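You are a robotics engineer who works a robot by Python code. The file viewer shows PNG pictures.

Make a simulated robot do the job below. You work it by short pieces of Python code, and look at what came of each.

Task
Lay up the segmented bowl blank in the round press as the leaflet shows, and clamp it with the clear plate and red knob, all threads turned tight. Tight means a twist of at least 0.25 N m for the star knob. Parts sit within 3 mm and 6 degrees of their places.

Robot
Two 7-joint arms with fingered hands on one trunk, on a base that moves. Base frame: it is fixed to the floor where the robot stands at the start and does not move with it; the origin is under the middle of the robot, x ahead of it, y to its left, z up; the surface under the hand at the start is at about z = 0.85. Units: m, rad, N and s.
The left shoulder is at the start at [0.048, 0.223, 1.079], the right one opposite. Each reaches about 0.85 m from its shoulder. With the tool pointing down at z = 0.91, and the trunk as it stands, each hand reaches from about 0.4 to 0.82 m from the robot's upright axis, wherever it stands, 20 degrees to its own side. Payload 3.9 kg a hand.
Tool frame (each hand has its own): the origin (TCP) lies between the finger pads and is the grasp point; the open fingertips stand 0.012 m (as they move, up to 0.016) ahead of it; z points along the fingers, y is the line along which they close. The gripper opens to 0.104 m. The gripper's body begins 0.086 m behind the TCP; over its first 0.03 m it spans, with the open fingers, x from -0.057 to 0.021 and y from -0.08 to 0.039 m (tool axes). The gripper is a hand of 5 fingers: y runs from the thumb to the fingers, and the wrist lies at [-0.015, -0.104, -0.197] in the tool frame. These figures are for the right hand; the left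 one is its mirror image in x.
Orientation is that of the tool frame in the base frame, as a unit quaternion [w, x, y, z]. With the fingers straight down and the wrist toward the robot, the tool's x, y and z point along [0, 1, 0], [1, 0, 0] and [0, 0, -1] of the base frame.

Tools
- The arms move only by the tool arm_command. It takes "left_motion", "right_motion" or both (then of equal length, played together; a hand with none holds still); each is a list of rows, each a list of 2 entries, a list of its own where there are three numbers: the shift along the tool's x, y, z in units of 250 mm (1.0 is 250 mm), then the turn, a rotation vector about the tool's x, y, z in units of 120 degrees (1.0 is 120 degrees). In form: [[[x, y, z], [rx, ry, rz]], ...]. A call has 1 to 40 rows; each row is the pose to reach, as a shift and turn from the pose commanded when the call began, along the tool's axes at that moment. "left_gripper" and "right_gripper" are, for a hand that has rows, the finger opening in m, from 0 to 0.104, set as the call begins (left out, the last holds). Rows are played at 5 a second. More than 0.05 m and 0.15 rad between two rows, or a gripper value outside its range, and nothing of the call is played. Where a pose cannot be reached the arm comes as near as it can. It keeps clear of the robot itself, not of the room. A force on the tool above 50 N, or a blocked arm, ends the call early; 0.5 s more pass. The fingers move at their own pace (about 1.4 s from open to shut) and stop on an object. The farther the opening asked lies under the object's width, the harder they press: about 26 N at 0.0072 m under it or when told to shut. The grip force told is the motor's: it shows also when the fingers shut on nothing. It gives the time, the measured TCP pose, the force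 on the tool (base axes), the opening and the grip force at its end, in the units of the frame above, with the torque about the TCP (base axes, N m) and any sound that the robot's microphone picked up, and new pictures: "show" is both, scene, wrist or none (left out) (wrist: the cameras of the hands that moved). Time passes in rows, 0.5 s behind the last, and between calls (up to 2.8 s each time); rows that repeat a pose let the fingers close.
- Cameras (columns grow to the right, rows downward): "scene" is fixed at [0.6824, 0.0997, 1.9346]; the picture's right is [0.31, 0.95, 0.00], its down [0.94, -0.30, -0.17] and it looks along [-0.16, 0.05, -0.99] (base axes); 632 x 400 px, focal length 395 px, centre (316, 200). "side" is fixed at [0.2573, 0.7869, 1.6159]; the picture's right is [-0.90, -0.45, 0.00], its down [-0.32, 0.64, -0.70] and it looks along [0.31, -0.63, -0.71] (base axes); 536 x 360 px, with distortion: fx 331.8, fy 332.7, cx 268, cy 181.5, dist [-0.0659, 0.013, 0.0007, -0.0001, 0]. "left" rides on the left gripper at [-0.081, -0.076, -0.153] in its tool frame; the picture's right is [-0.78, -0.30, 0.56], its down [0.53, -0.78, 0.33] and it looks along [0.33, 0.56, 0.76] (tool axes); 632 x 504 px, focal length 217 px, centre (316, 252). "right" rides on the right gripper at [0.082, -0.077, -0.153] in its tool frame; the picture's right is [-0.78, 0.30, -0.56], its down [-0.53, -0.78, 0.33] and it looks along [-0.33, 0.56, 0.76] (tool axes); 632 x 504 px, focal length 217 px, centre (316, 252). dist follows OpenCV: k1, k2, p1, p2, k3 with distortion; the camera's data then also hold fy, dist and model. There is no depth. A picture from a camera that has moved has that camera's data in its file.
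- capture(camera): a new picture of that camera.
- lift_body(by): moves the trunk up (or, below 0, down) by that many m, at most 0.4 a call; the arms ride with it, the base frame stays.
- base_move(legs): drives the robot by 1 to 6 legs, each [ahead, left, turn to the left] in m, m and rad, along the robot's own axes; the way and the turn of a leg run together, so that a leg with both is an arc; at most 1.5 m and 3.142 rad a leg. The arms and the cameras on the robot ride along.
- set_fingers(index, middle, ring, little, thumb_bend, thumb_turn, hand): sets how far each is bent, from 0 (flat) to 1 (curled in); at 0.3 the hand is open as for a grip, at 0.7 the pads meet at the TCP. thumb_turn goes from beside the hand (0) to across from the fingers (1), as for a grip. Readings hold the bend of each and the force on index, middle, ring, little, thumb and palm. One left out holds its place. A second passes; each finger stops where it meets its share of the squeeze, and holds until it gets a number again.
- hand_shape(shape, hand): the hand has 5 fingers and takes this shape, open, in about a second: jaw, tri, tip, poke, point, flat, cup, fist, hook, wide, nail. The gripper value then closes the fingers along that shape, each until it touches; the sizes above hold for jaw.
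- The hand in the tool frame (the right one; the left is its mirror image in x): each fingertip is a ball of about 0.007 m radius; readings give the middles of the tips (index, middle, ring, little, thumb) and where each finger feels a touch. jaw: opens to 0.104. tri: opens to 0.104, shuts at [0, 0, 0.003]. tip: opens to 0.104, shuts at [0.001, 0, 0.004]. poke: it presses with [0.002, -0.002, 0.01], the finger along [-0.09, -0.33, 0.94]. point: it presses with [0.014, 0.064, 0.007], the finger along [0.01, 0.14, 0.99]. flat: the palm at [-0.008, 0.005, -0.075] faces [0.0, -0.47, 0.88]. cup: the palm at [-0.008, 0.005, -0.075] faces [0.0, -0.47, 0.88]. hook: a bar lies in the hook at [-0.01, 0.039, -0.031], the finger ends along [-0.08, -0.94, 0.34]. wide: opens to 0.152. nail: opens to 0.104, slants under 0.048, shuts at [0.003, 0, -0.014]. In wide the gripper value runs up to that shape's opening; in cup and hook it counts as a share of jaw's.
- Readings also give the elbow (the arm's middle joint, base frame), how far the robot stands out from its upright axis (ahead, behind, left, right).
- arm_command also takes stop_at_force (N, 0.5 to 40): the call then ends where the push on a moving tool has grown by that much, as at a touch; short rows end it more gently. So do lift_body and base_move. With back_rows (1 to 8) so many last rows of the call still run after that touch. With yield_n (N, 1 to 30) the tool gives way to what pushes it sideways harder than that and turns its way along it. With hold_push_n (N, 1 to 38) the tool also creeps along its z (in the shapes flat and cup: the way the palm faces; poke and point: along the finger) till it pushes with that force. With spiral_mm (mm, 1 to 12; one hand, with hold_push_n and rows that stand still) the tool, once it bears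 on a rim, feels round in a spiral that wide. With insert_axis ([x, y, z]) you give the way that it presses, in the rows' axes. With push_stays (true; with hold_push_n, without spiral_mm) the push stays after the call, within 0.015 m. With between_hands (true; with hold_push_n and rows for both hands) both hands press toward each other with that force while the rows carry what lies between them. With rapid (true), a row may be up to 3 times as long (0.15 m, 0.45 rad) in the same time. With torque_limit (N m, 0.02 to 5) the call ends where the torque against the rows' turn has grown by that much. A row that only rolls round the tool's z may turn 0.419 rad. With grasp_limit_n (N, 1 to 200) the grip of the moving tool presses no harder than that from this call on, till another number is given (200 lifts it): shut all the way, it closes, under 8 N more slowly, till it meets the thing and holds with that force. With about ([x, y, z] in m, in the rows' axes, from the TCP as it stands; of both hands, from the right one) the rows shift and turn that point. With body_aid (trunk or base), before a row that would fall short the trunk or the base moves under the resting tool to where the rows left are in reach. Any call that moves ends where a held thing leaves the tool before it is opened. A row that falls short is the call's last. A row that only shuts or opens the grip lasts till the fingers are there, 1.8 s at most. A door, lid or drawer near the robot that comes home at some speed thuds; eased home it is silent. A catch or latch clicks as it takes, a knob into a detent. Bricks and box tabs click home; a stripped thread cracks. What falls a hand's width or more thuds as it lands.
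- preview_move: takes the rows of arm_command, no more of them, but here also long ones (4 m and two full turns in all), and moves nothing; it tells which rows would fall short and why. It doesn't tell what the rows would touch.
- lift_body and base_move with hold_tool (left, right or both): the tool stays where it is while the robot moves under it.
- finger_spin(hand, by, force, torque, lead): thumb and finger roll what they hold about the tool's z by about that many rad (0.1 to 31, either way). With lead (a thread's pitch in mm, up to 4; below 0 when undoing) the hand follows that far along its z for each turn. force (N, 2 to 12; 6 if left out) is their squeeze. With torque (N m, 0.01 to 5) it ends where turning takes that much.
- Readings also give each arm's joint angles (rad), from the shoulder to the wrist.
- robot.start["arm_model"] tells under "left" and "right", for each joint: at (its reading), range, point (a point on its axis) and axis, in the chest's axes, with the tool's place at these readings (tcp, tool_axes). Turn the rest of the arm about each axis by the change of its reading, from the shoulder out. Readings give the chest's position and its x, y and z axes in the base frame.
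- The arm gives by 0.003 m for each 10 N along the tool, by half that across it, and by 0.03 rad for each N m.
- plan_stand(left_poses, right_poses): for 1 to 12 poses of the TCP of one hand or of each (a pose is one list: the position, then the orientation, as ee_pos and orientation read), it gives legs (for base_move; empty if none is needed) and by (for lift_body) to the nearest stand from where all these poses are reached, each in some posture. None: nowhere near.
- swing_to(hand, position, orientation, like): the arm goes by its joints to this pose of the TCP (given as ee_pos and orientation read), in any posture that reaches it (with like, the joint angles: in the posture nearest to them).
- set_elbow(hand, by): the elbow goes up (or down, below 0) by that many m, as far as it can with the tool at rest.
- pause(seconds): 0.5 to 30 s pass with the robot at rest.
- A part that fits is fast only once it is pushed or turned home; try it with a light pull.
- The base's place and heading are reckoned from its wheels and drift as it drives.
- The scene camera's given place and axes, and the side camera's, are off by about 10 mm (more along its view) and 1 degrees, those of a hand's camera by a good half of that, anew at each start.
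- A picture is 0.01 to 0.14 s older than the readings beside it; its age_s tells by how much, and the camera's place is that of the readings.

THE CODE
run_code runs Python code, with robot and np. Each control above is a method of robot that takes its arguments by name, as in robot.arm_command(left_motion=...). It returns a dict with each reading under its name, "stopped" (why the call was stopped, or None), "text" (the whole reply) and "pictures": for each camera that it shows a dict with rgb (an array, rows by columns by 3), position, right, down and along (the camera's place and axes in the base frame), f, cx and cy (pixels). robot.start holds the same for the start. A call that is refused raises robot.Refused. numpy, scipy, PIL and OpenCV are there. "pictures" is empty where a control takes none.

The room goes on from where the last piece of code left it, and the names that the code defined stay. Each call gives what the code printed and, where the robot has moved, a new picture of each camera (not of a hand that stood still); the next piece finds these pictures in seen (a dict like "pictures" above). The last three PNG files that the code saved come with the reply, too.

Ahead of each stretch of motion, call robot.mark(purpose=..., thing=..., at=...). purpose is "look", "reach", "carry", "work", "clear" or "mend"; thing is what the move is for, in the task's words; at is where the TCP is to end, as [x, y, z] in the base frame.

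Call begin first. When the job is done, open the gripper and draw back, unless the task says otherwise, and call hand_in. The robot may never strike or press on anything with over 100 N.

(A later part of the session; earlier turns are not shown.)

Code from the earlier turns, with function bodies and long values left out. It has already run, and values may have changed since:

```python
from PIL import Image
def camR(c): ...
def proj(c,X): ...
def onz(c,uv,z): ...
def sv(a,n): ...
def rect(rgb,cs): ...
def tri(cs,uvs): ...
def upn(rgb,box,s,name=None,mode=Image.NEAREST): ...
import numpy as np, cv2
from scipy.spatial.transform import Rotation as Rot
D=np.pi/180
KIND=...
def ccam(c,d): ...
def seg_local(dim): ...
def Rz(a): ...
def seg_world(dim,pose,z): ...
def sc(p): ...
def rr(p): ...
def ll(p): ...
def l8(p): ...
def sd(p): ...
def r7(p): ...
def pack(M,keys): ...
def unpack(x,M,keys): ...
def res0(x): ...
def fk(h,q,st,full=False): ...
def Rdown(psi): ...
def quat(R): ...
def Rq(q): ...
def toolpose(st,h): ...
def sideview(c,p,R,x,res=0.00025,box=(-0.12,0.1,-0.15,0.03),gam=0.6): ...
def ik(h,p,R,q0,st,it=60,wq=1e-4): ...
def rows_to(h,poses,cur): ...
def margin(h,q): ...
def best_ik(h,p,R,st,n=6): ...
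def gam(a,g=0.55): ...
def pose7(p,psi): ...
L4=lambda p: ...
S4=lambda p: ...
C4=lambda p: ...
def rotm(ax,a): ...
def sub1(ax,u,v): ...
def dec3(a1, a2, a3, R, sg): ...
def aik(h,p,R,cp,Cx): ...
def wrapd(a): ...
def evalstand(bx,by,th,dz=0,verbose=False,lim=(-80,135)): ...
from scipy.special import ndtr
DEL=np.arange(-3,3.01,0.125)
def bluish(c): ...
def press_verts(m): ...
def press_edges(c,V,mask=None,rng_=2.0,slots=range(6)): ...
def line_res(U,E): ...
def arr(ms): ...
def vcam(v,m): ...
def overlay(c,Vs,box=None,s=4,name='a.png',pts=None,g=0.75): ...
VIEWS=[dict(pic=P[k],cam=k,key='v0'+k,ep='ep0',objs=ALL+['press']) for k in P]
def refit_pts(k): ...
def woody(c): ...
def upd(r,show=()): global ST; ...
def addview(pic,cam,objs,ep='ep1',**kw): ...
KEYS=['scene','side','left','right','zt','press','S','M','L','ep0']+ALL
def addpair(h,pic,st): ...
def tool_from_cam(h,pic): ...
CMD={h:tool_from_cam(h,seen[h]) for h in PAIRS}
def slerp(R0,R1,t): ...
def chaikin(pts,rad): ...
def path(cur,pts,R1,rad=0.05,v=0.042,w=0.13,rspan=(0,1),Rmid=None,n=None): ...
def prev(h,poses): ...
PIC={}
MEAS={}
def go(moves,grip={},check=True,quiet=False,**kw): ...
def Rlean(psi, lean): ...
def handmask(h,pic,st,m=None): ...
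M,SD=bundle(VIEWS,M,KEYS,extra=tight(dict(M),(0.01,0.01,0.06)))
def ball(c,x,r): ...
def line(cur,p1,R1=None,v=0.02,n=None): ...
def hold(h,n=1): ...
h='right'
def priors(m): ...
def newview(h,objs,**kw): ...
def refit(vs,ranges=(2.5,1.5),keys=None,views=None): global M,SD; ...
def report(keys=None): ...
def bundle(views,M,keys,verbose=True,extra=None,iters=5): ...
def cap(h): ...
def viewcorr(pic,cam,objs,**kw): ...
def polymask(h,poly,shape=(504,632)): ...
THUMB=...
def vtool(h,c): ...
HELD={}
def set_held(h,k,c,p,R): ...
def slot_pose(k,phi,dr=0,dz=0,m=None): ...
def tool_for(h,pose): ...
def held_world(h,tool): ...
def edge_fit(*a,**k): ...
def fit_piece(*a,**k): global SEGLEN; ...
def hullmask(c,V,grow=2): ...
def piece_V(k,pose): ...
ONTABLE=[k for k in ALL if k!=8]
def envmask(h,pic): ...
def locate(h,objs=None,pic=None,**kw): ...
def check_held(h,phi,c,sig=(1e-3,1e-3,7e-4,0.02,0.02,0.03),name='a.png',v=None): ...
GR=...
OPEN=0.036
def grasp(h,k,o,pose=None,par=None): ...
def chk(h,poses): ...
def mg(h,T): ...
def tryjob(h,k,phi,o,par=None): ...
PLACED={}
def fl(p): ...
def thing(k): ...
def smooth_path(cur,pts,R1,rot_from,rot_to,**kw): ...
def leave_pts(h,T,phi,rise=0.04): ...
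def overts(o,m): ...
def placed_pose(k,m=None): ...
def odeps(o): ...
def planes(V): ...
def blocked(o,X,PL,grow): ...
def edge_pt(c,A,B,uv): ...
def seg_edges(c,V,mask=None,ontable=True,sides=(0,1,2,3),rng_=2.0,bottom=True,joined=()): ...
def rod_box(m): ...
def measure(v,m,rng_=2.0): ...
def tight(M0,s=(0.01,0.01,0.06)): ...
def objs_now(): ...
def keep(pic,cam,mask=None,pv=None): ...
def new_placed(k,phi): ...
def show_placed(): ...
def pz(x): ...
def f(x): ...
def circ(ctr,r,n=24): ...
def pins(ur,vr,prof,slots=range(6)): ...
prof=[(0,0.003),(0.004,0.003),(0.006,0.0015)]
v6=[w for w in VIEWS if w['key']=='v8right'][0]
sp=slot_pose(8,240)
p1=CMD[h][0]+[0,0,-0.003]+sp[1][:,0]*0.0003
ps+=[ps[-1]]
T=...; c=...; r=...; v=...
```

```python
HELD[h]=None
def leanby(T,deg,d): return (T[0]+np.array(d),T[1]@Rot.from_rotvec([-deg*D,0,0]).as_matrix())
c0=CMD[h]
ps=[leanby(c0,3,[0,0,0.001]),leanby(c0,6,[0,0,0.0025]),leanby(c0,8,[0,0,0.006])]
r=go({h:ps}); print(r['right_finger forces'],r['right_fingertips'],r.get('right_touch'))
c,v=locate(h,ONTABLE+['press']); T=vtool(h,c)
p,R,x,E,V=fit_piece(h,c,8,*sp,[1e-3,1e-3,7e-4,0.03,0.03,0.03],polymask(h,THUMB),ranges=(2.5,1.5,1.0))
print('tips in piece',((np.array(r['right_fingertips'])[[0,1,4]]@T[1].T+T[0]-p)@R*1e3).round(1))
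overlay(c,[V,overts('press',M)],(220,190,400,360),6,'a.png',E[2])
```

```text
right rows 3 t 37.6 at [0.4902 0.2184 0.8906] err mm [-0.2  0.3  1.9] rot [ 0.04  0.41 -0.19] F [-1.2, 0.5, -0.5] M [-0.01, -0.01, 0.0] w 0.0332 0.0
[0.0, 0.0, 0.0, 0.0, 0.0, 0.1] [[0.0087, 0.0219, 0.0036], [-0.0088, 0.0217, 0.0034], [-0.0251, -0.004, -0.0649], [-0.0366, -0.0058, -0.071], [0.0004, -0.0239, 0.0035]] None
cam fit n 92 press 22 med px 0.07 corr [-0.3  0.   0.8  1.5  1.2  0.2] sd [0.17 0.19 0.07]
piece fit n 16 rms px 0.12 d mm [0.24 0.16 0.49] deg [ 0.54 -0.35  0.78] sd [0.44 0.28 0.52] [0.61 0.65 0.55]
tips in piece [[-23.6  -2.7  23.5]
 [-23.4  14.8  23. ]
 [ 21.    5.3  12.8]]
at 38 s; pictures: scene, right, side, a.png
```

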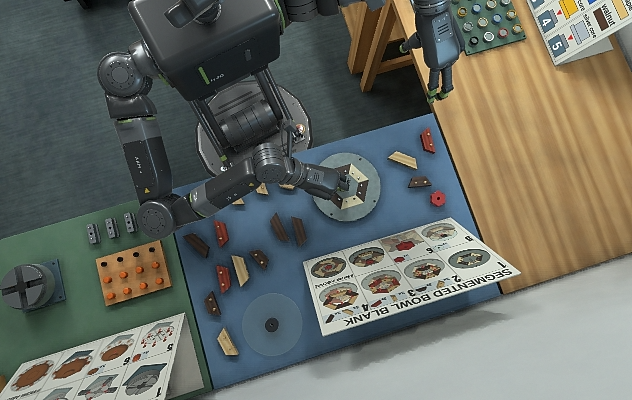

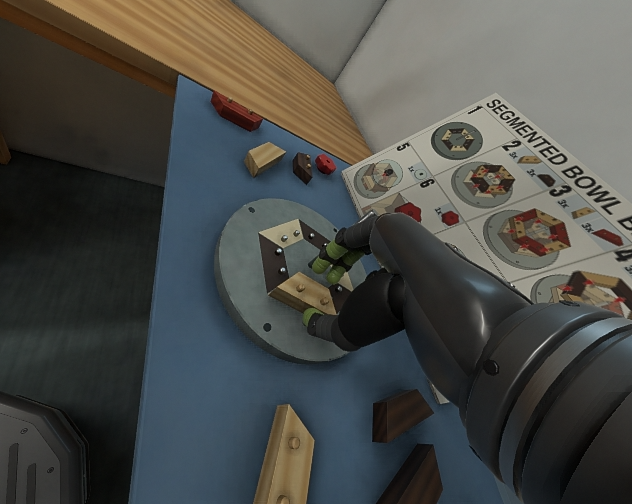

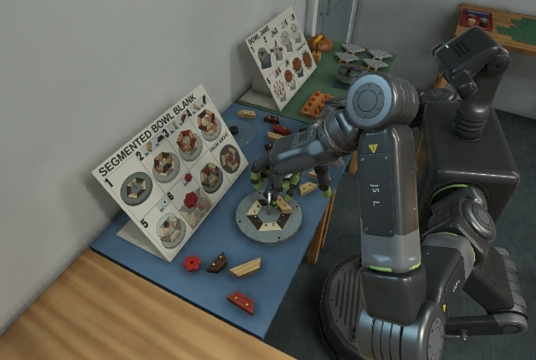

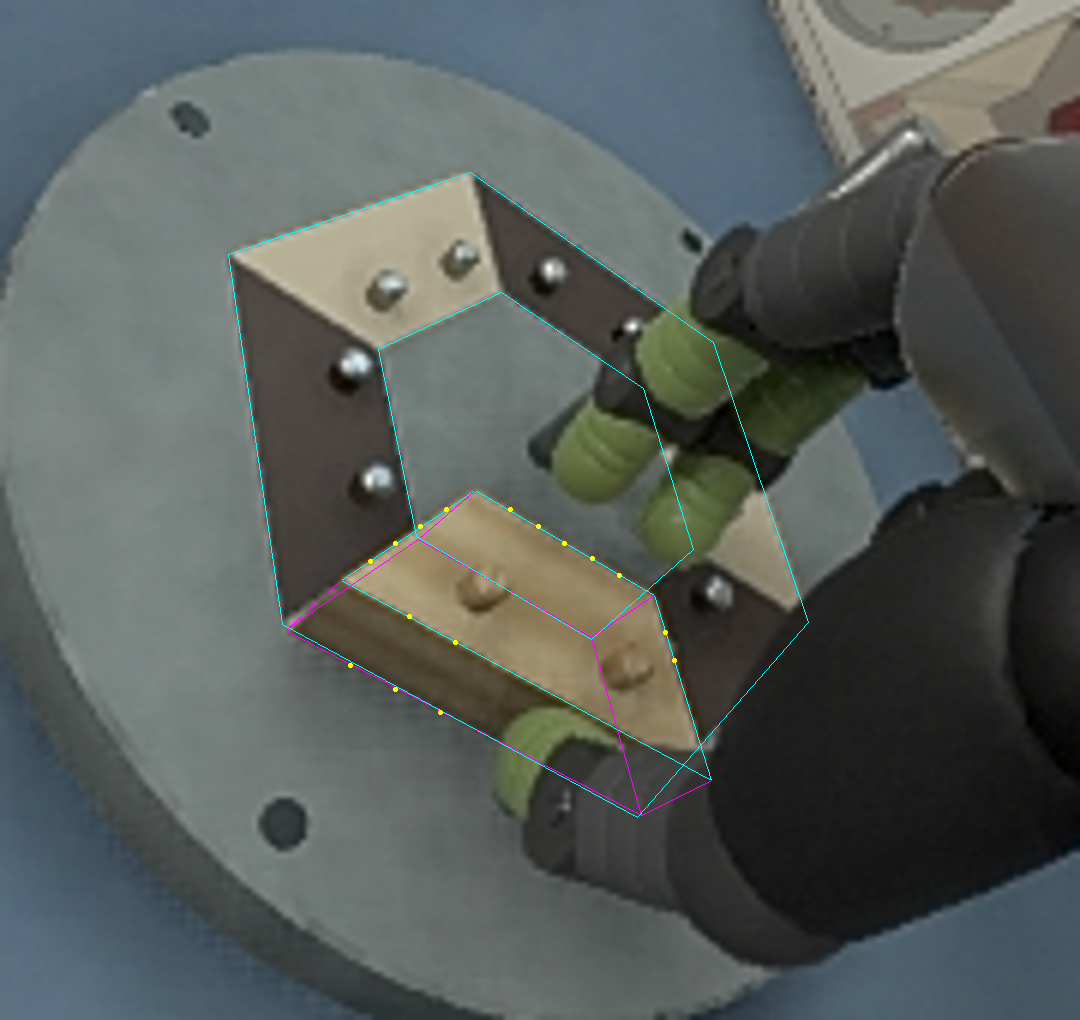

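```python
GR[('S',1)]=(7,0,0.005)
new_placed(8,240)
out=sp[1][:,0]; c0=CMD[h]
g=grasp(h,11,1)
ps=[(c0[0]+out*0.0015+[0,0,0.003],c0[1])]
ps+=smooth_path(ps[-1],[c0[0]+out*0.006+[0,0,0.05],c0[0]+out*0.05+[0,0,0.065],g[0]+[0,0,0.075],g[0]+[0,0,0.03]],g[1],0.07,0.02,rad=0.025)
robot.mark(purpose='reach',thing=thing(11),at=fl(g[0]))
r=go({h:ps},{h:OPEN})
def ringview(name='c.png',views=None):
    ims=[]
    for c in views:
        Vs=[overts('p%d'%k,M) for k in PLACED]; U=proj(c,np.array([np.r_[M['press'][:2],0.89]]))[0]
        d=(np.r_[M['press'][:2],0.89]-c['position'])@c['along']; r_=int(c['f']*0.11/d*(1+0.6*np.linalg.norm(U-[c['cx'],c['cy']])/c['f']*(c['f']<300)))
        b=(int(U[0])-r_,int(U[1])-r_,int(U[0])+r_,int(U[1])+r_)
        ims.append(np.array(overlay(c,Vs,b,max(1,int(np.ceil(600/(2*r_)))),None).resize((600,600),Image.BICUBIC)))
    while len(ims)%2: ims.append(ims[0]*0)
    sv(np.vstack([np.hstack(ims[i:i+2]) for i in range(0,len(ims),2)]),name)
def survey(hands,ranges=(3,1.5)):
    vs=[]
    for hh in hands:
        pic=cap(hh); PIC[hh]=pic; vs.append(keep(pic,hh,envmask(hh,pic)))
    for cn in ('scene','side'):
        w=addview(cap(cn),cn,['p%d'%k for k in PLACED]); vs.append(w)
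    refit(vs,ranges); show_placed()
    ringview('c.png',[vcam(w,M) for w in vs]); return vs
vs=survey(['right','left'])
c=vcam(vs[0],M); T=vtool(h,c); g=grasp(h,11,1); print('to go',((g[0]-T[0])*1e3).round(1),(Rot.from_matrix(g[1]@T[1].T).as_rotvec()/D).round(2))
```

```text
right rows 13 t 40.8 at [ 0.6269 -0.0145  0.896 ] err mm [-0.4 -1.4  0.2] rot [ 0.25  0.4  -0.23] F [0.2, 0.2, 0.1] M [0.01, 0.03, 0.03] w 0.0371 0.1
n 1967 median px 0.081 rms 0.18
placed #8 at 240: u 0.1 v -0.3 z 0.4 mm yaw 1.1 deg sd [0.2 0.3 0.2]
to go [ -0.6   1.7 -29.8] [-0.27 -0.38  0.26]
at 41 s; pictures: scene, right, side, c.png
```

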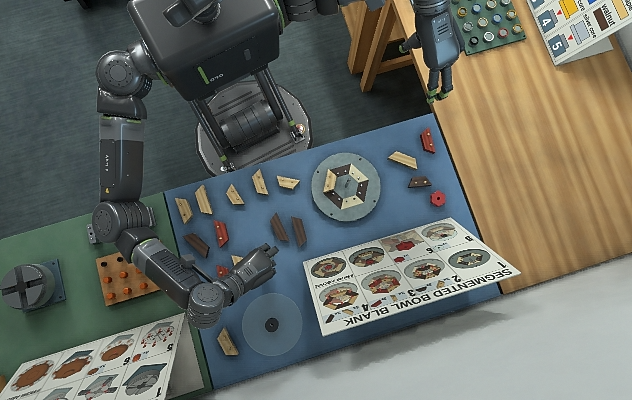

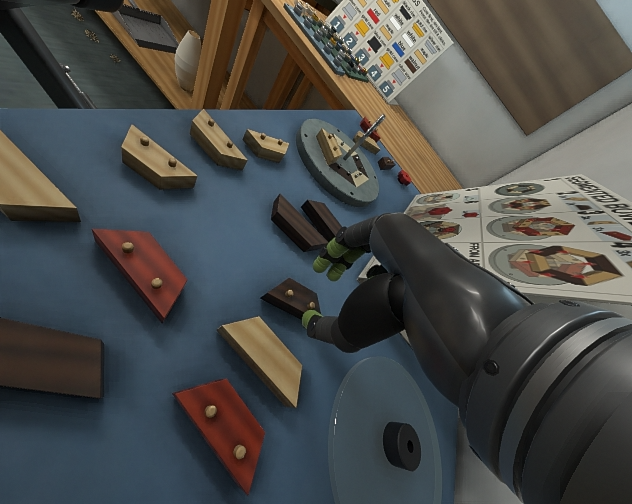

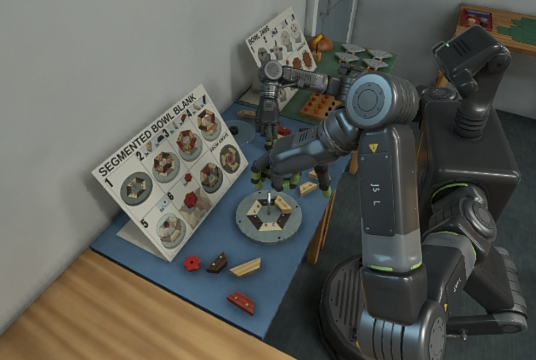

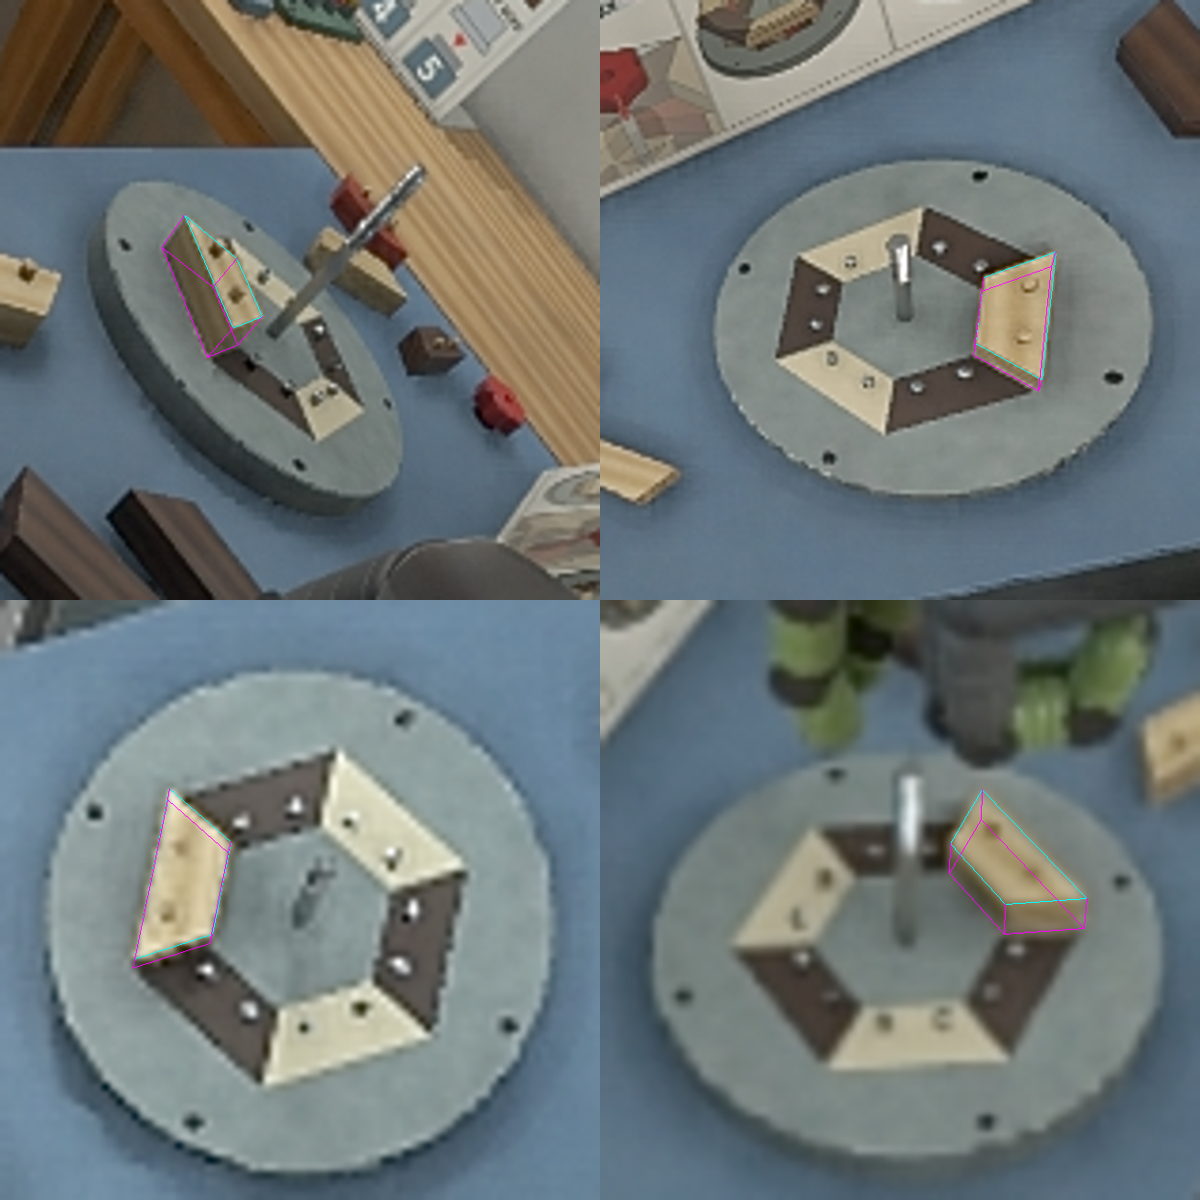

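```python
GR[('S',1)]=(7,0,0.003)
def blend(A,B,t=0.5): return (A[0]*(1-t)+B[0]*t,slerp(A[1],B[1],t))
def pick(h,k,o,T,force=16,par=None):
    g=grasp(h,k,o,par=par); CMD[h]=blend(CMD[h],T,0.6)
    ps=path(CMD[h],[g[0]+[0,0,0.018],g[0]],g[1],v=0.008,rad=0.008,rspan=(0,0.4))
    r=go({h:ps},stop_at_force=3)
    if r['stopped'] and MEAS[h][0][2]-g[0][2]>0.003: print(r[h+'_finger forces'],r.get(h+'_touch')); raise RuntimeError('blocked early')
    c,v=locate(h,objs_now()); T=vtool(h,c); print('grasp error mm (tool)',((T[0]-g[0])@g[1]*1e3).round(1))
    r=go({h:hold(h)},{h:0.0},grasp_limit_n=force,quiet=True); print('w',r[h+'_grip_width'],r[h+'_finger forces'],r.get(h+'_touch'),'F',r[h+'_mean force'])
    ONTABLE.remove(k); HELD[h]=None; pose=(np.r_[M[k][:2],M['zt']],Rz(M[k][2])); HELD[h]=(k,T[1].T@(pose[0]-T[0]),T[1].T@pose[1])
    c,v=locate(h,objs_now())
    p,R,x,E,V=fit_piece(h,c,k,*pose,[2e-3,1.5e-3,2e-4,0.008,0.015,0.06],polymask(h,THUMB),ranges=(3.5,1.5,1.0))
    set_held(h,k,c,p,R); CMD[h]=blend(CMD[h],vtool(h,c),0.5)
    overlay(c,[V],(250,230,380,350) if h=='right' else (252,230,382,350),5,'b.png',E[2])
def neigh(k,phi): return [d for d in (60,-60) if any(KIND[j][0]==KIND[k][0] and f==(phi+d)%360 for j,f in PLACED.items())]
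ROD=lambda: np.array(M['press'][:2])
def carry_path(h,k,phi,via=None,Rmid=None,zc=None):
    dz=0.021 if neigh(k,phi) else 0.015
    pA,RA=tool_for(h,slot_pose(k,phi,0.003,dz)); pB,_=tool_for(h,slot_pose(k,phi,0.005,dz+0.012)); pC,_=tool_for(h,slot_pose(k,phi,0.04,0.06))
    c0=CMD[h]; top=np.r_[c0[0][:2],zc or max(0.93,pC[2]-0.02)]
    ps=smooth_path(c0,[top]+[np.array(x) for x in (via or [])]+[pC,pB],RA,0.035,0.03,rad=0.045,Rmid=Rmid)
    return ps+[(pB*0.55+pA*0.45,RA),(pB*0.15+pA*0.85,RA),(pA,RA)]
def rodclear(h,ps):
    """least distance of simple hand and part spheres from the rod, mm"""
    s=1 if h=='right' else -1
    B=[((s*.008,.02,.004),.008),((-s*.009,.02,.004),.008),((0,-.022,.003),.008),((s*.009,.0353,-.034),.0075),((-s*.008,.0385,-.036),.0075),((0,-.03,-.022),.0085),((s*.004,-.036,-.048),.011),((s*.008,-.035,-.075),.018),((s*.012,.028,-.068),.011),((-s*.008,.03,-.07),.011),((-s*.027,.025,-.068),.011),((-s*.045,.018,-.068),.011),((-s*.028,.012,-.03),.009),((-s*.044,.008,-.036),.009),((-s*.02,-.02,-.105),.02),((s*.082,-.077,-.153),.02)]
    if HELD.get(h):
        k,p,R=HELD[h]; V=seg_local(M[KIND[k][0]])@R.T+p; B+=[((V[i]*t+V[j]*(1-t)),0.0) for i,j in ((4,5),(5,6),(6,7),(7,4)) for t in np.linspace(0,1,9)]
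    X=np.array([b[0] for b in B]); rr_=np.array([b[1] for b in B]); out=[]
    for p,R in ps:
        W_=X@R.T+p; d=np.hypot(np.linalg.norm(W_[:,:2]-ROD(),axis=1),np.maximum(W_[:,2]-0.956,0))-0.004-rr_; out.append(int(round(d.min()*1e3)))
    return out
pick(h,11,1,T)
ps=carry_path(h,11,180,via=[[0.45,0.15,0.945]]); print(rodclear(h,ps),prev(h,ps))
```

```text
right rows 6 t 42.8 at [ 0.6251 -0.0131  0.8664] err mm [-0.1  0.7  0.6] rot [-0.04 -0.19  0.19] F [1.2, -0.2, 0.3] M [-0.03, -0.01, -0.03] w 0.0371 0.1
cam fit n 189 press 13 med px 0.09 corr [-1.1  0.5  0.2  1.3  0.5  1.1] sd [0.07 0.08 0.04]
grasp error mm (tool) [0.4 0.4 0.4]
  >> left_mean force: [0.12, 0.03, 0.07]
  >> right_mean force: [0.05, -0.05, 0.17]
w 0.0208 [8.3, 6.2, 0.0, 0.0, 14.5, 0.0] [[0.0086, 0.0103, 0.0043], [-0.009, 0.0115, 0.0034], None, None, [0.0002, -0.0152, 0.0035]] F [0.05, -0.05, 0.17]
cam fit n 189 press 12 med px 0.08 corr [-0.4  1.3 -0.5  0.  -0.6  1.7] sd [0.07 0.07 0.04]
piece fit n 10 rms px 0.07 d mm [0.23 0.18 0.02] deg [0.09 0.17 2.68] sd [0.28 0.2  0.2 ] [0.38 0.57 0.78]
held 11 origin in tool mm [ 3.1 -3.3 14.7]
[252, 251, 235, 214, 194, 176, 161, 146, 133, 121, 110, 100, 90, 79, 68, 56, 46, 37, 13, 5, 4, 4, 3] every row is in reach
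at 45 s; pictures: scene, right, side, b.png
```

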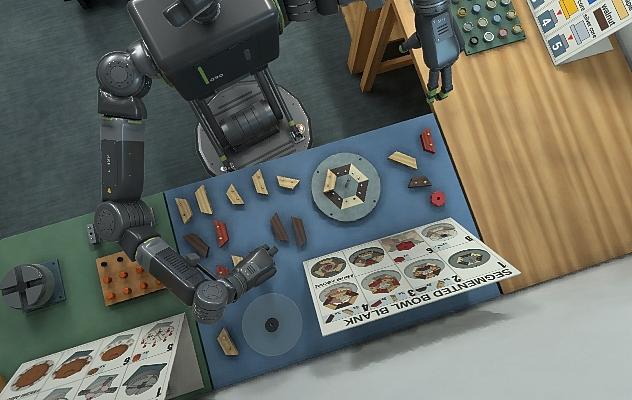

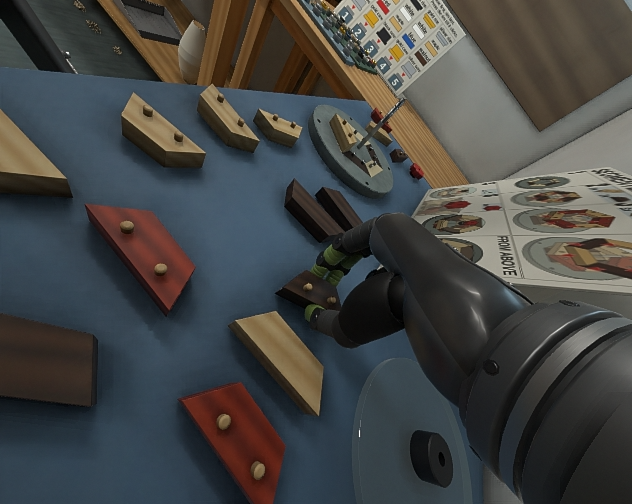

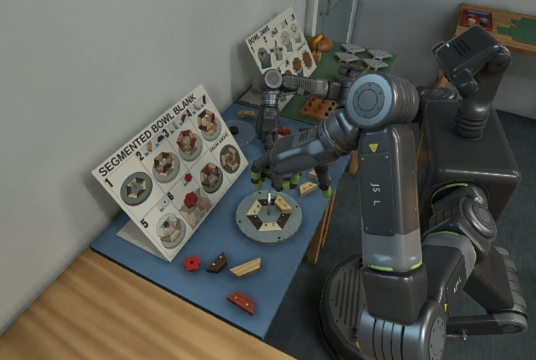

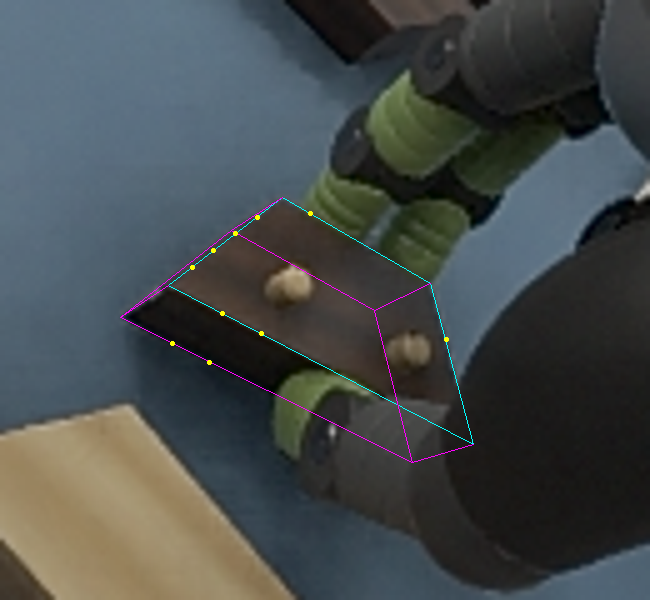

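```python
def woody(c): return (c[0]>c[2]*1.05+1 and c[0]>c[1]*1.02) or (c.max()<75 and c[0]>=c[2]*0.95 and c[0]>=c[1]*0.99)
def carry(h,k,phi,ps):
    robot.mark(purpose='carry',thing=thing(k),at=fl(tool_for(h,slot_pose(k,phi))[0]))
    r=go({h:ps}); return look(h,phi)
def look(h,phi,sig=(1e-3,1e-3,4e-4,0.015,0.015,0.03),name='a.png'):
    c,v=locate(h,objs_now()); p,R,T=check_held(h,phi,c,sig,name,v); set_held(h,HELD[h][0],c,p,R); sp=slot_pose(HELD[h][0],phi)
    return T,(p-sp[0])@sp[1]
T,e=carry(h,11,180,ps)
```

```text
right rows 23 t 49.6 at [0.4602 0.2573 0.9029] err mm [-0.8  1.6 -1.1] rot [0.25 0.07 0.03] F [-0.3, -0.9, -0.7] M [-0.02, 0.02, -0.05] w 0.0204 15.8
cam fit n 88 press 25 med px 0.08 corr [ 1.  -1.   0.4  1.8  0.2  0.2] sd [0.25 0.2  0.08]
piece fit n 12 rms px 0.30 d mm [ 0.88 -0.3  -0.19] deg [-0.57  0.06 -1.15] sd [0.31 0.25 0.37] [0.52 0.68 0.72]
piece vs slot (u,v,z) mm [ 3.14 -1.7  20.57] [-0.83  0.09 -1.07]
held 11 origin in tool mm [ 3.4 -4.2 14.8]
at 50 s; pictures: scene, right, side, a.png
```

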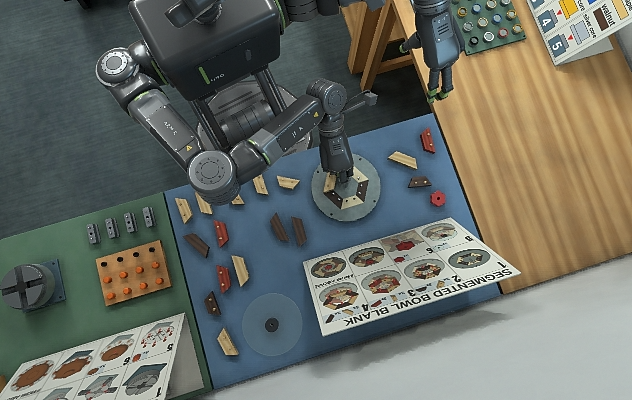

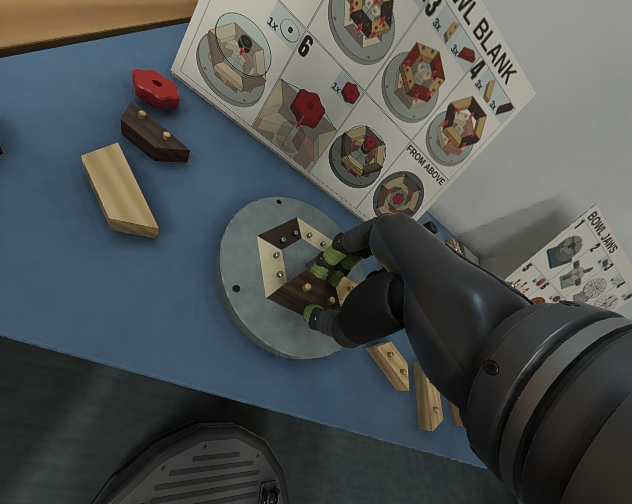

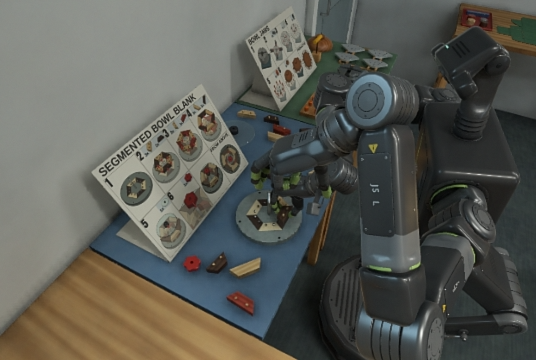

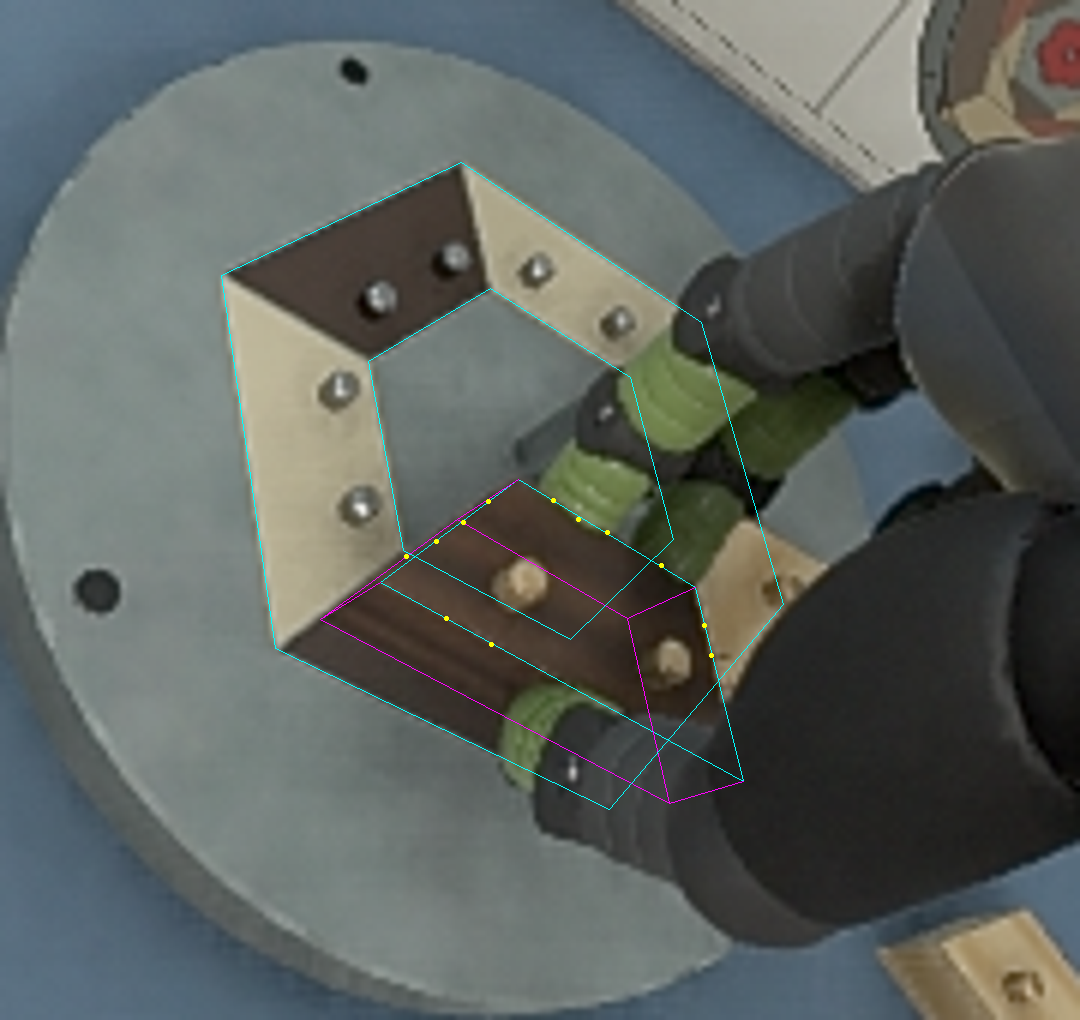

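```python
U0=0.0004
def align(h,phi,T,dz=0.0085):
    k=HELD[h][0]; CMD[h]=blend(CMD[h],T,0.7)
    pA,RA=tool_for(h,slot_pose(k,phi,U0,dz)); z0=CMD[h][0][2]-pA[2]+dz
    pts=[tool_for(h,slot_pose(k,phi,0.003,z0-0.002))[0],tool_for(h,slot_pose(k,phi,0.002,dz+0.003))[0],pA] if neigh(k,phi) else [pA]
    ps=path(CMD[h],pts,RA,v=0.005,rad=0.003,rspan=(0,0.35))
    r=go({h:ps},stop_at_force=4); print(r[h+'_finger forces'],r.get(h+'_touch'))
    return look(h,phi)+(r,)
def insert(h,phi,T,du=0,dv=0,force=14):
    k=HELD[h][0]; CMD[h]=T; sp=slot_pose(k,phi); sh=sp[1]@[du,dv,0]
    pA,RA=tool_for(h,slot_pose(k,phi,U0,0.0075)); pE,_=tool_for(h,slot_pose(k,phi,U0,-0.0012))
    ps=[(pA+sh,RA)]+line((pA+sh,RA),pE+sh,v=0.0025)
    r=go({h:ps},stop_at_force=force); print(r[h+'_finger forces'],r.get(h+'_touch'),'F slot',np.array(r[h+'_ft_force'])@sp[1])
    return look(h,phi,(1e-3,1e-3,6e-4,0.02,0.02,0.03))+(r,)
T,e,r=align(h,180,T)
```

```text
right rows 5 t 51.0 at [0.4626 0.2558 0.8918] err mm [-2.   0.3  0. ] rot [-0.24  0.42 -0.39] F [0.2, -0.4, 0.2] M [0.01, 0.0, 0.01] w 0.0203 16.0
[9.1, 5.0, 0.0, 0.0, 14.0, 0.1] [[0.0093, 0.0109, 0.0032], [-0.0083, 0.0113, 0.0027], None, None, [0.001, -0.015, 0.0032]]
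cam fit n 90 press 22 med px 0.08 corr [ 0.8 -0.6  1.1  4.  -2.9  1.5] sd [0.22 0.18 0.07]
piece fit n 12 rms px 0.24 d mm [ 0.02 -0.69  0.13] deg [ 1.45  0.43 -0.86] sd [0.32 0.25 0.36] [0.51 0.67 0.68]
piece vs slot (u,v,z) mm [ 0.58 -0.92  8.49] [ 1.47  0.13 -1.1 ]
held 11 origin in tool mm [ 3.9 -4.2 14.7]
at 51 s; pictures: scene, right, side, a.png
```

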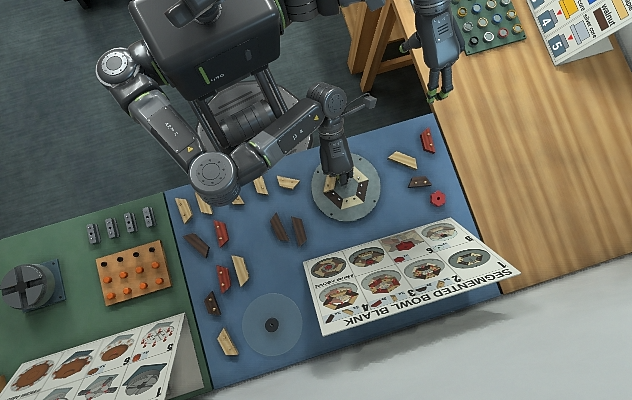

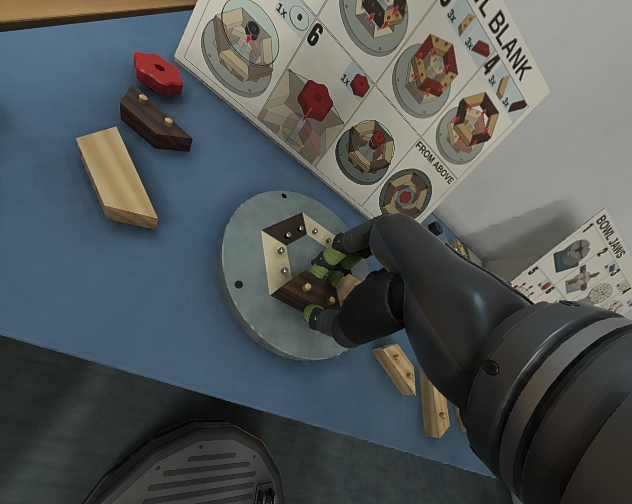

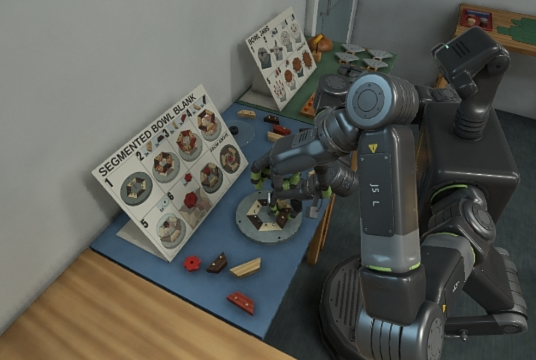

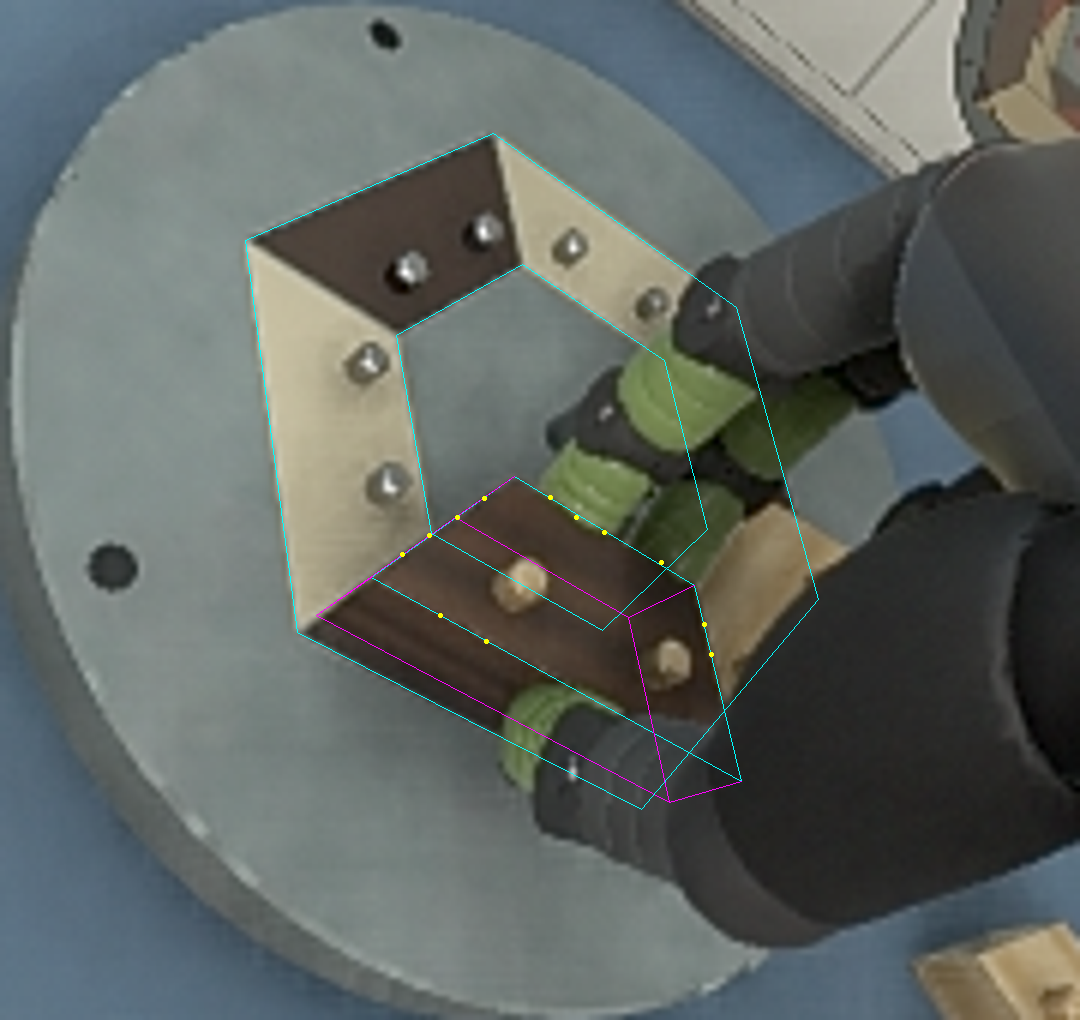

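```python
def _edge_fit(img,A,B,inside,A2=None,B2=None,t0=0.1,t1=0.9,rng_=2.0,sig=0.6,mask=None,seglen=10):
    Ln=np.linalg.norm(B-A); out=[]
    if Ln<4 or Ln>700: return out
    e=(B-A)/Ln; n=np.array([e[1],-e[0]]); n*=np.sign(n@(A-inside))
    k=int(np.clip(Ln*(t1-t0)/seglen+0.5,1,6 if seglen>6 else 12)); ts=np.linspace(t0,t1,k+1); dl=DEL*rng_/3
    for ta,tb in zip(ts[:-1],ts[1:]):
        tm=(ta+tb)/2; c0=A+(B-A)*tm; gap=0
        if A2 is not None:
            e2=(B2-A2)/np.linalg.norm(B2-A2); n2=np.array([e2[1],-e2[0]]); n2*=np.sign(n2@n); gap=-(c0-A2)@n2
        if A2 is None or gap<0.05: jobs=[('t',c0,n,e,None)]
        elif gap<4.5: jobs=[('t',c0,n,e,gap)]
        else: jobs=[('t',c0,n,e,None),('b',A2+(B2-A2)*tm,n2,e2,None)]
        for which,c,nn,ee,g in jobs:
            hl=Ln*(tb-ta)/2; w=rng_+1.3; r=int(hl+w+(g or 0)+2)
            x0,y0=int(c[0]),int(c[1])
            if x0-r<0 or y0-r<0 or x0+r>=img.shape[1] or y0+r>=img.shape[0]: continue
            yy,xx=np.mgrid[y0-r:y0+r+1,x0-r:x0+r+1]; q=np.stack([xx+.5-c[0],yy+.5-c[1]],-1)
            d=q@nn; sel=(np.abs(q@ee)<hl)&(d>-w)&(d<w+(g or 0))
            if mask is not None and mask[yy[sel],xx[sel]].any(): continue
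            d=d[sel]; Y=img[yy[sel],xx[sel]].astype(float)
            if len(d)<12: continue
            dd=d[None]-dl[:,None]; cols=[np.ones_like(dd),ndtr(dd/sig)]
            if g: cols.append(ndtr((dd-g)/sig))
            Xd=np.stack(cols,-1); nd=len(d)
            if g:
                wp=np.sqrt(hl*(1.0 if g<2 else 0.15)); Xd=np.concatenate([Xd,np.tile(wp*np.array([0.4,1,0]),(len(dl),1,1))],1); Y=np.vstack([Y,np.zeros(3)])
            G=np.swapaxes(Xd,1,2)@Xd+1e-4*np.eye(len(cols)); co=np.linalg.solve(G,np.swapaxes(Xd,1,2)@Y)
            E=((Xd@co-Y)**2).sum((1,2)); i=E.argmin()
            if i in (0,len(E)-1): continue
            den=E[i-1]-2*E[i]+E[i+1]; st_=dl[1]-dl[0]
            de=dl[i]+0.5*(E[i-1]-E[i+1])/den*st_
            var=E[i]/(3*nd); s=np.sqrt(6*var/(den/st_**2/2))
            con=max(np.linalg.norm(co[i,1]),np.linalg.norm(co[i,1:].sum(0)))
            if con<14 or con<2.0*np.sqrt(3*var): continue
            which2=which; uv=c+nn*de
            if g and np.linalg.norm(co[i,2])>np.linalg.norm(co[i,1]): which2='s'; uv=c+nn*(de+g)
            out.append(dict(t=tm,uv=uv,which=which2,s=np.hypot(s,0.18 if con>40 else 0.35),cin=co[i,0],cout=co[i].sum(0),de=de,gap=gap if gap<4.5 else max(gap,5)))
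    return out
def seg_edges(c,V,mask=None,ontable=True,sides=(0,1,2,3),rng_=2.0,bottom=True,joined=()):
    q=(V-c['position'])@camR(c).T
    if q[:,2].min()<0.03: return []
    U=proj(c,V); ctr=U[:4].mean(0); up_=V[0]-V[4]; out=[]
    for i in sides:
        j=(i+1)%4; nrm=np.cross(V[j]-V[i],up_); nrm*=np.sign(nrm@(V[i]-V[:4].mean(0)))
        vis=nrm@(c['position']-V[i])>0 and i not in joined
        ms=edge_fit(c['rgb'],U[i],U[j],ctr,U[i+4] if vis else None,U[j+4] if vis else None,rng_=rng_,mask=mask)
        for m in ms:
            if not woody(m['cin']) and not (m['which']=='b' and m['cin'].max()<35): continue
            thick=m['which']=='t' and m['gap']>=5
            if thick and not (woody(m['cout']) or m['cout'].max()<35): continue
            if ontable and not thick and not bluish(m['cout']): continue
            o=4 if m['which'] in 'bs' else 0
            out.append((i+o,j+o,m['uv'],m['s']*(1 if ontable or m['which']!='b' else 1.5)))
    return out
M_old=dict(M)
refit(VIEWS,(1.5,1.5)); report(KEYS[2:9]); show_placed()
T,e=look(h,180)
```

```text
n 2067 median px 0.077 rms 0.18
n 2063 median px 0.077 rms 0.178
left [ 0.0034 -0.0045 -0.0003  0.0047  0.0009 -0.0068] [0.0014 0.001  0.0013 0.0022 0.002  0.0025]
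right [-0.0018 -0.0014 -0.0093 -0.0068 -0.0105  0.0046] [0.0007 0.0008 0.0009 0.0019 0.0015 0.0022]
zt [0.8503] [0.0005]
press [0.5065 0.2587 0.     0.0177 0.0658 0.0359 0.096 ] [0.0009 0.0008 0.0029 0.0001 0.0001 0.0001 0.01  ]
S [0.0651 0.026  0.0175] [0.0001 0.0001 0.0001]
M [0.0753 0.0259 0.0174] [0.0002 0.0001 0.0001]
L [0.0858 0.0259 0.0175] [0.0002 0.0001 0.0001]
[('v0scene', 107, 0.07), ('v0right', 133, 0.08), ('v0left', 158, 0.09), ('v0side', 82, 0.12), ('v4right', 159, 0.08), ('v5left', 94, 0.07), ('v6right', 225, 0.06), ('v7right', 208, 0.07), ('v8right', 198, 0.07), ('v9right', 103, 0.08), ('v10right', 201, 0.08), ('v11left', 87, 0.07), ('v12right', 207, 0.09), ('v13left', 91, 0.07), ('v14scene', 5, 0.08), ('v15side', 5, 0.13)]
placed #8 at 240: u 0.1 v -0.3 z 0.3 mm yaw 1.2 deg sd [0.2 0.2 0.2]
cam fit n 91 press 21 med px 0.07 corr [ 0.7 -0.6  1.1  4.  -2.4  1.6] sd [0.22 0.17 0.07]
piece fit n 15 rms px 0.21 d mm [0.25 0.09 0.05] deg [ 0.64  0.07 -0.66] sd [0.32 0.23 0.36] [0.49 0.66 0.6 ]
piece vs slot (u,v,z) mm [ 0.72 -0.73  8.52] [ 2.13  0.22 -1.78]
held 11 origin in tool mm [ 3.7 -4.4 14.6]
at 51 s; pictures: a.png
```

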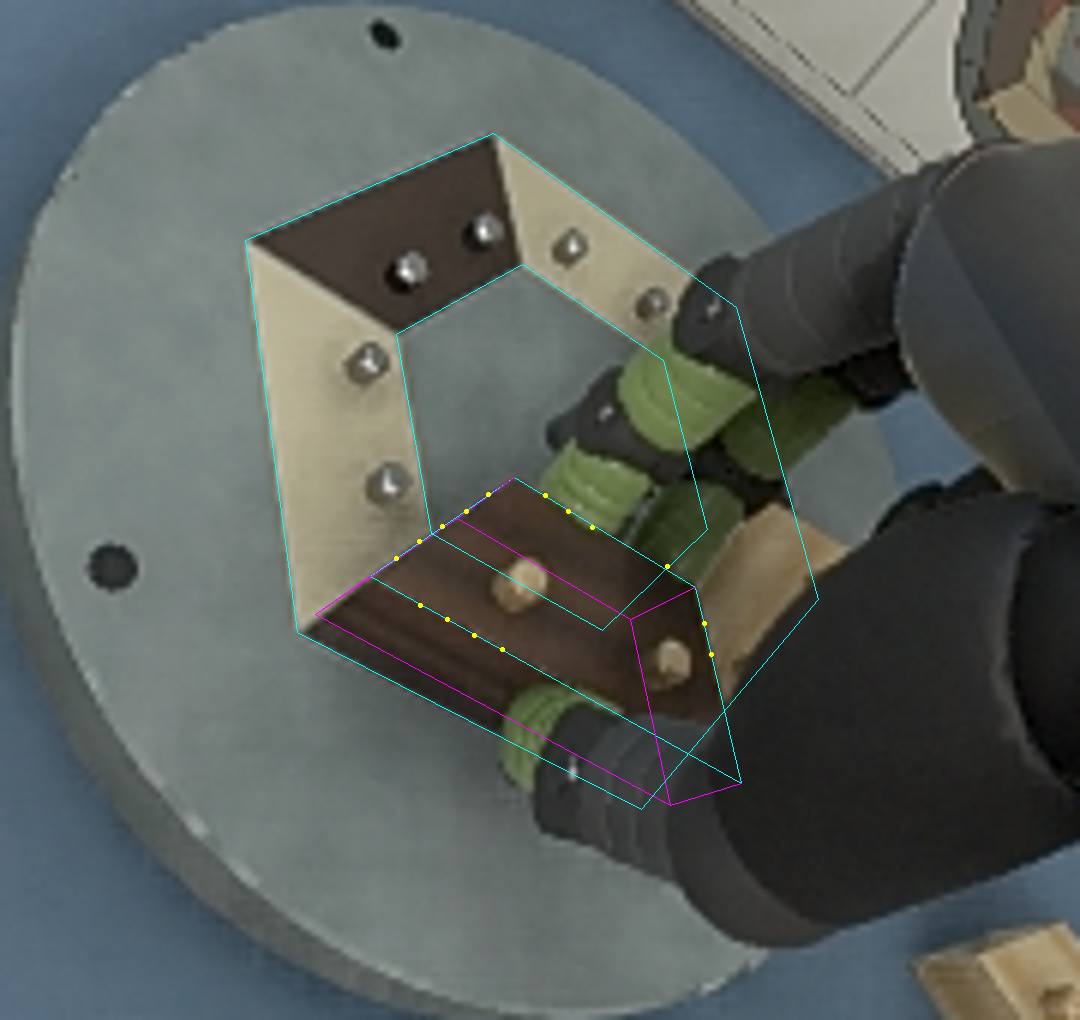

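```python
BASE={}
k_,p_,R_=HELD[h]; BASE[h]=(11,np.array([0.0032,-0.0040,0.0147]),R_@Rot.from_rotvec(np.array([-1.5,-0.4,1.0])*D).as_matrix())
PICS=[]
def look(h,phi,sig=(1e-3,4e-4,3e-4,0.006,0.014,0.025),name='a.png'):
    c,v=locate(h,objs_now()); PICS.append((h,PIC[h],c)); HELD[h]=BASE[h]
    p,R,T=check_held(h,phi,c,sig,name,v); set_held(h,HELD[h][0],c,p,R); sp=slot_pose(HELD[h][0],phi)
    return T,(p-sp[0])@sp[1]
_pick=pick
def pick(h,*a,**k):
    _pick(h,*a,**k); BASE[h]=HELD[h]; PICS.append((h,PIC[h],None))
T,e=look(h,180,name=None)
T,e,r=insert(h,180,T)
```

```text
cam fit n 91 press 21 med px 0.07 corr [ 0.7 -0.6  1.2  4.  -2.4  1.6] sd [0.22 0.17 0.07]
piece fit n 15 rms px 0.23 d mm [ 0.37 -0.42 -0.06] deg [ 0.08  0.58 -0.41] sd [0.24 0.18 0.27] [0.33 0.6  0.53]
piece vs slot (u,v,z) mm [ 0.57 -0.62  8.38] [ 0.7   0.4  -1.19]
held 11 origin in tool mm [ 3.6 -4.3 14.7]
right rows 7 t 52.7 at [0.4637 0.2549 0.8843] err mm [-1.1 -0.2  2.4] rot [-0.24 -0.05  0.14] F [-0.5, 0.2, 3.4] M [-0.02, -0.02, 0.01] w 0.0198 16.0
[9.2, 4.9, 0.0, 0.0, 14.8, 0.0] [[0.0088, 0.0101, 0.0028], [-0.0094, 0.0116, 0.0032], None, None, [-0.0004, -0.0151, 0.0031]] F slot [ 0.5 -0.2  3.4]
cam fit n 89 press 22 med px 0.06 corr [-0.5 -0.4  1.2  0.2 -0.   3.1] sd [0.21 0.16 0.07]
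piece fit n 18 rms px 0.25 d mm [-0.11  0.61  0.04] deg [0.57 0.86 0.73] sd [0.35 0.38 0.46] [1.02 0.62 0.68]
piece vs slot (u,v,z) mm [0.03 1.06 0.26] [0.61 0.41 1.17]
held 11 origin in tool mm [ 2.5 -3.7 14.7]
at 53 s; pictures: scene, right, side, a.png
```

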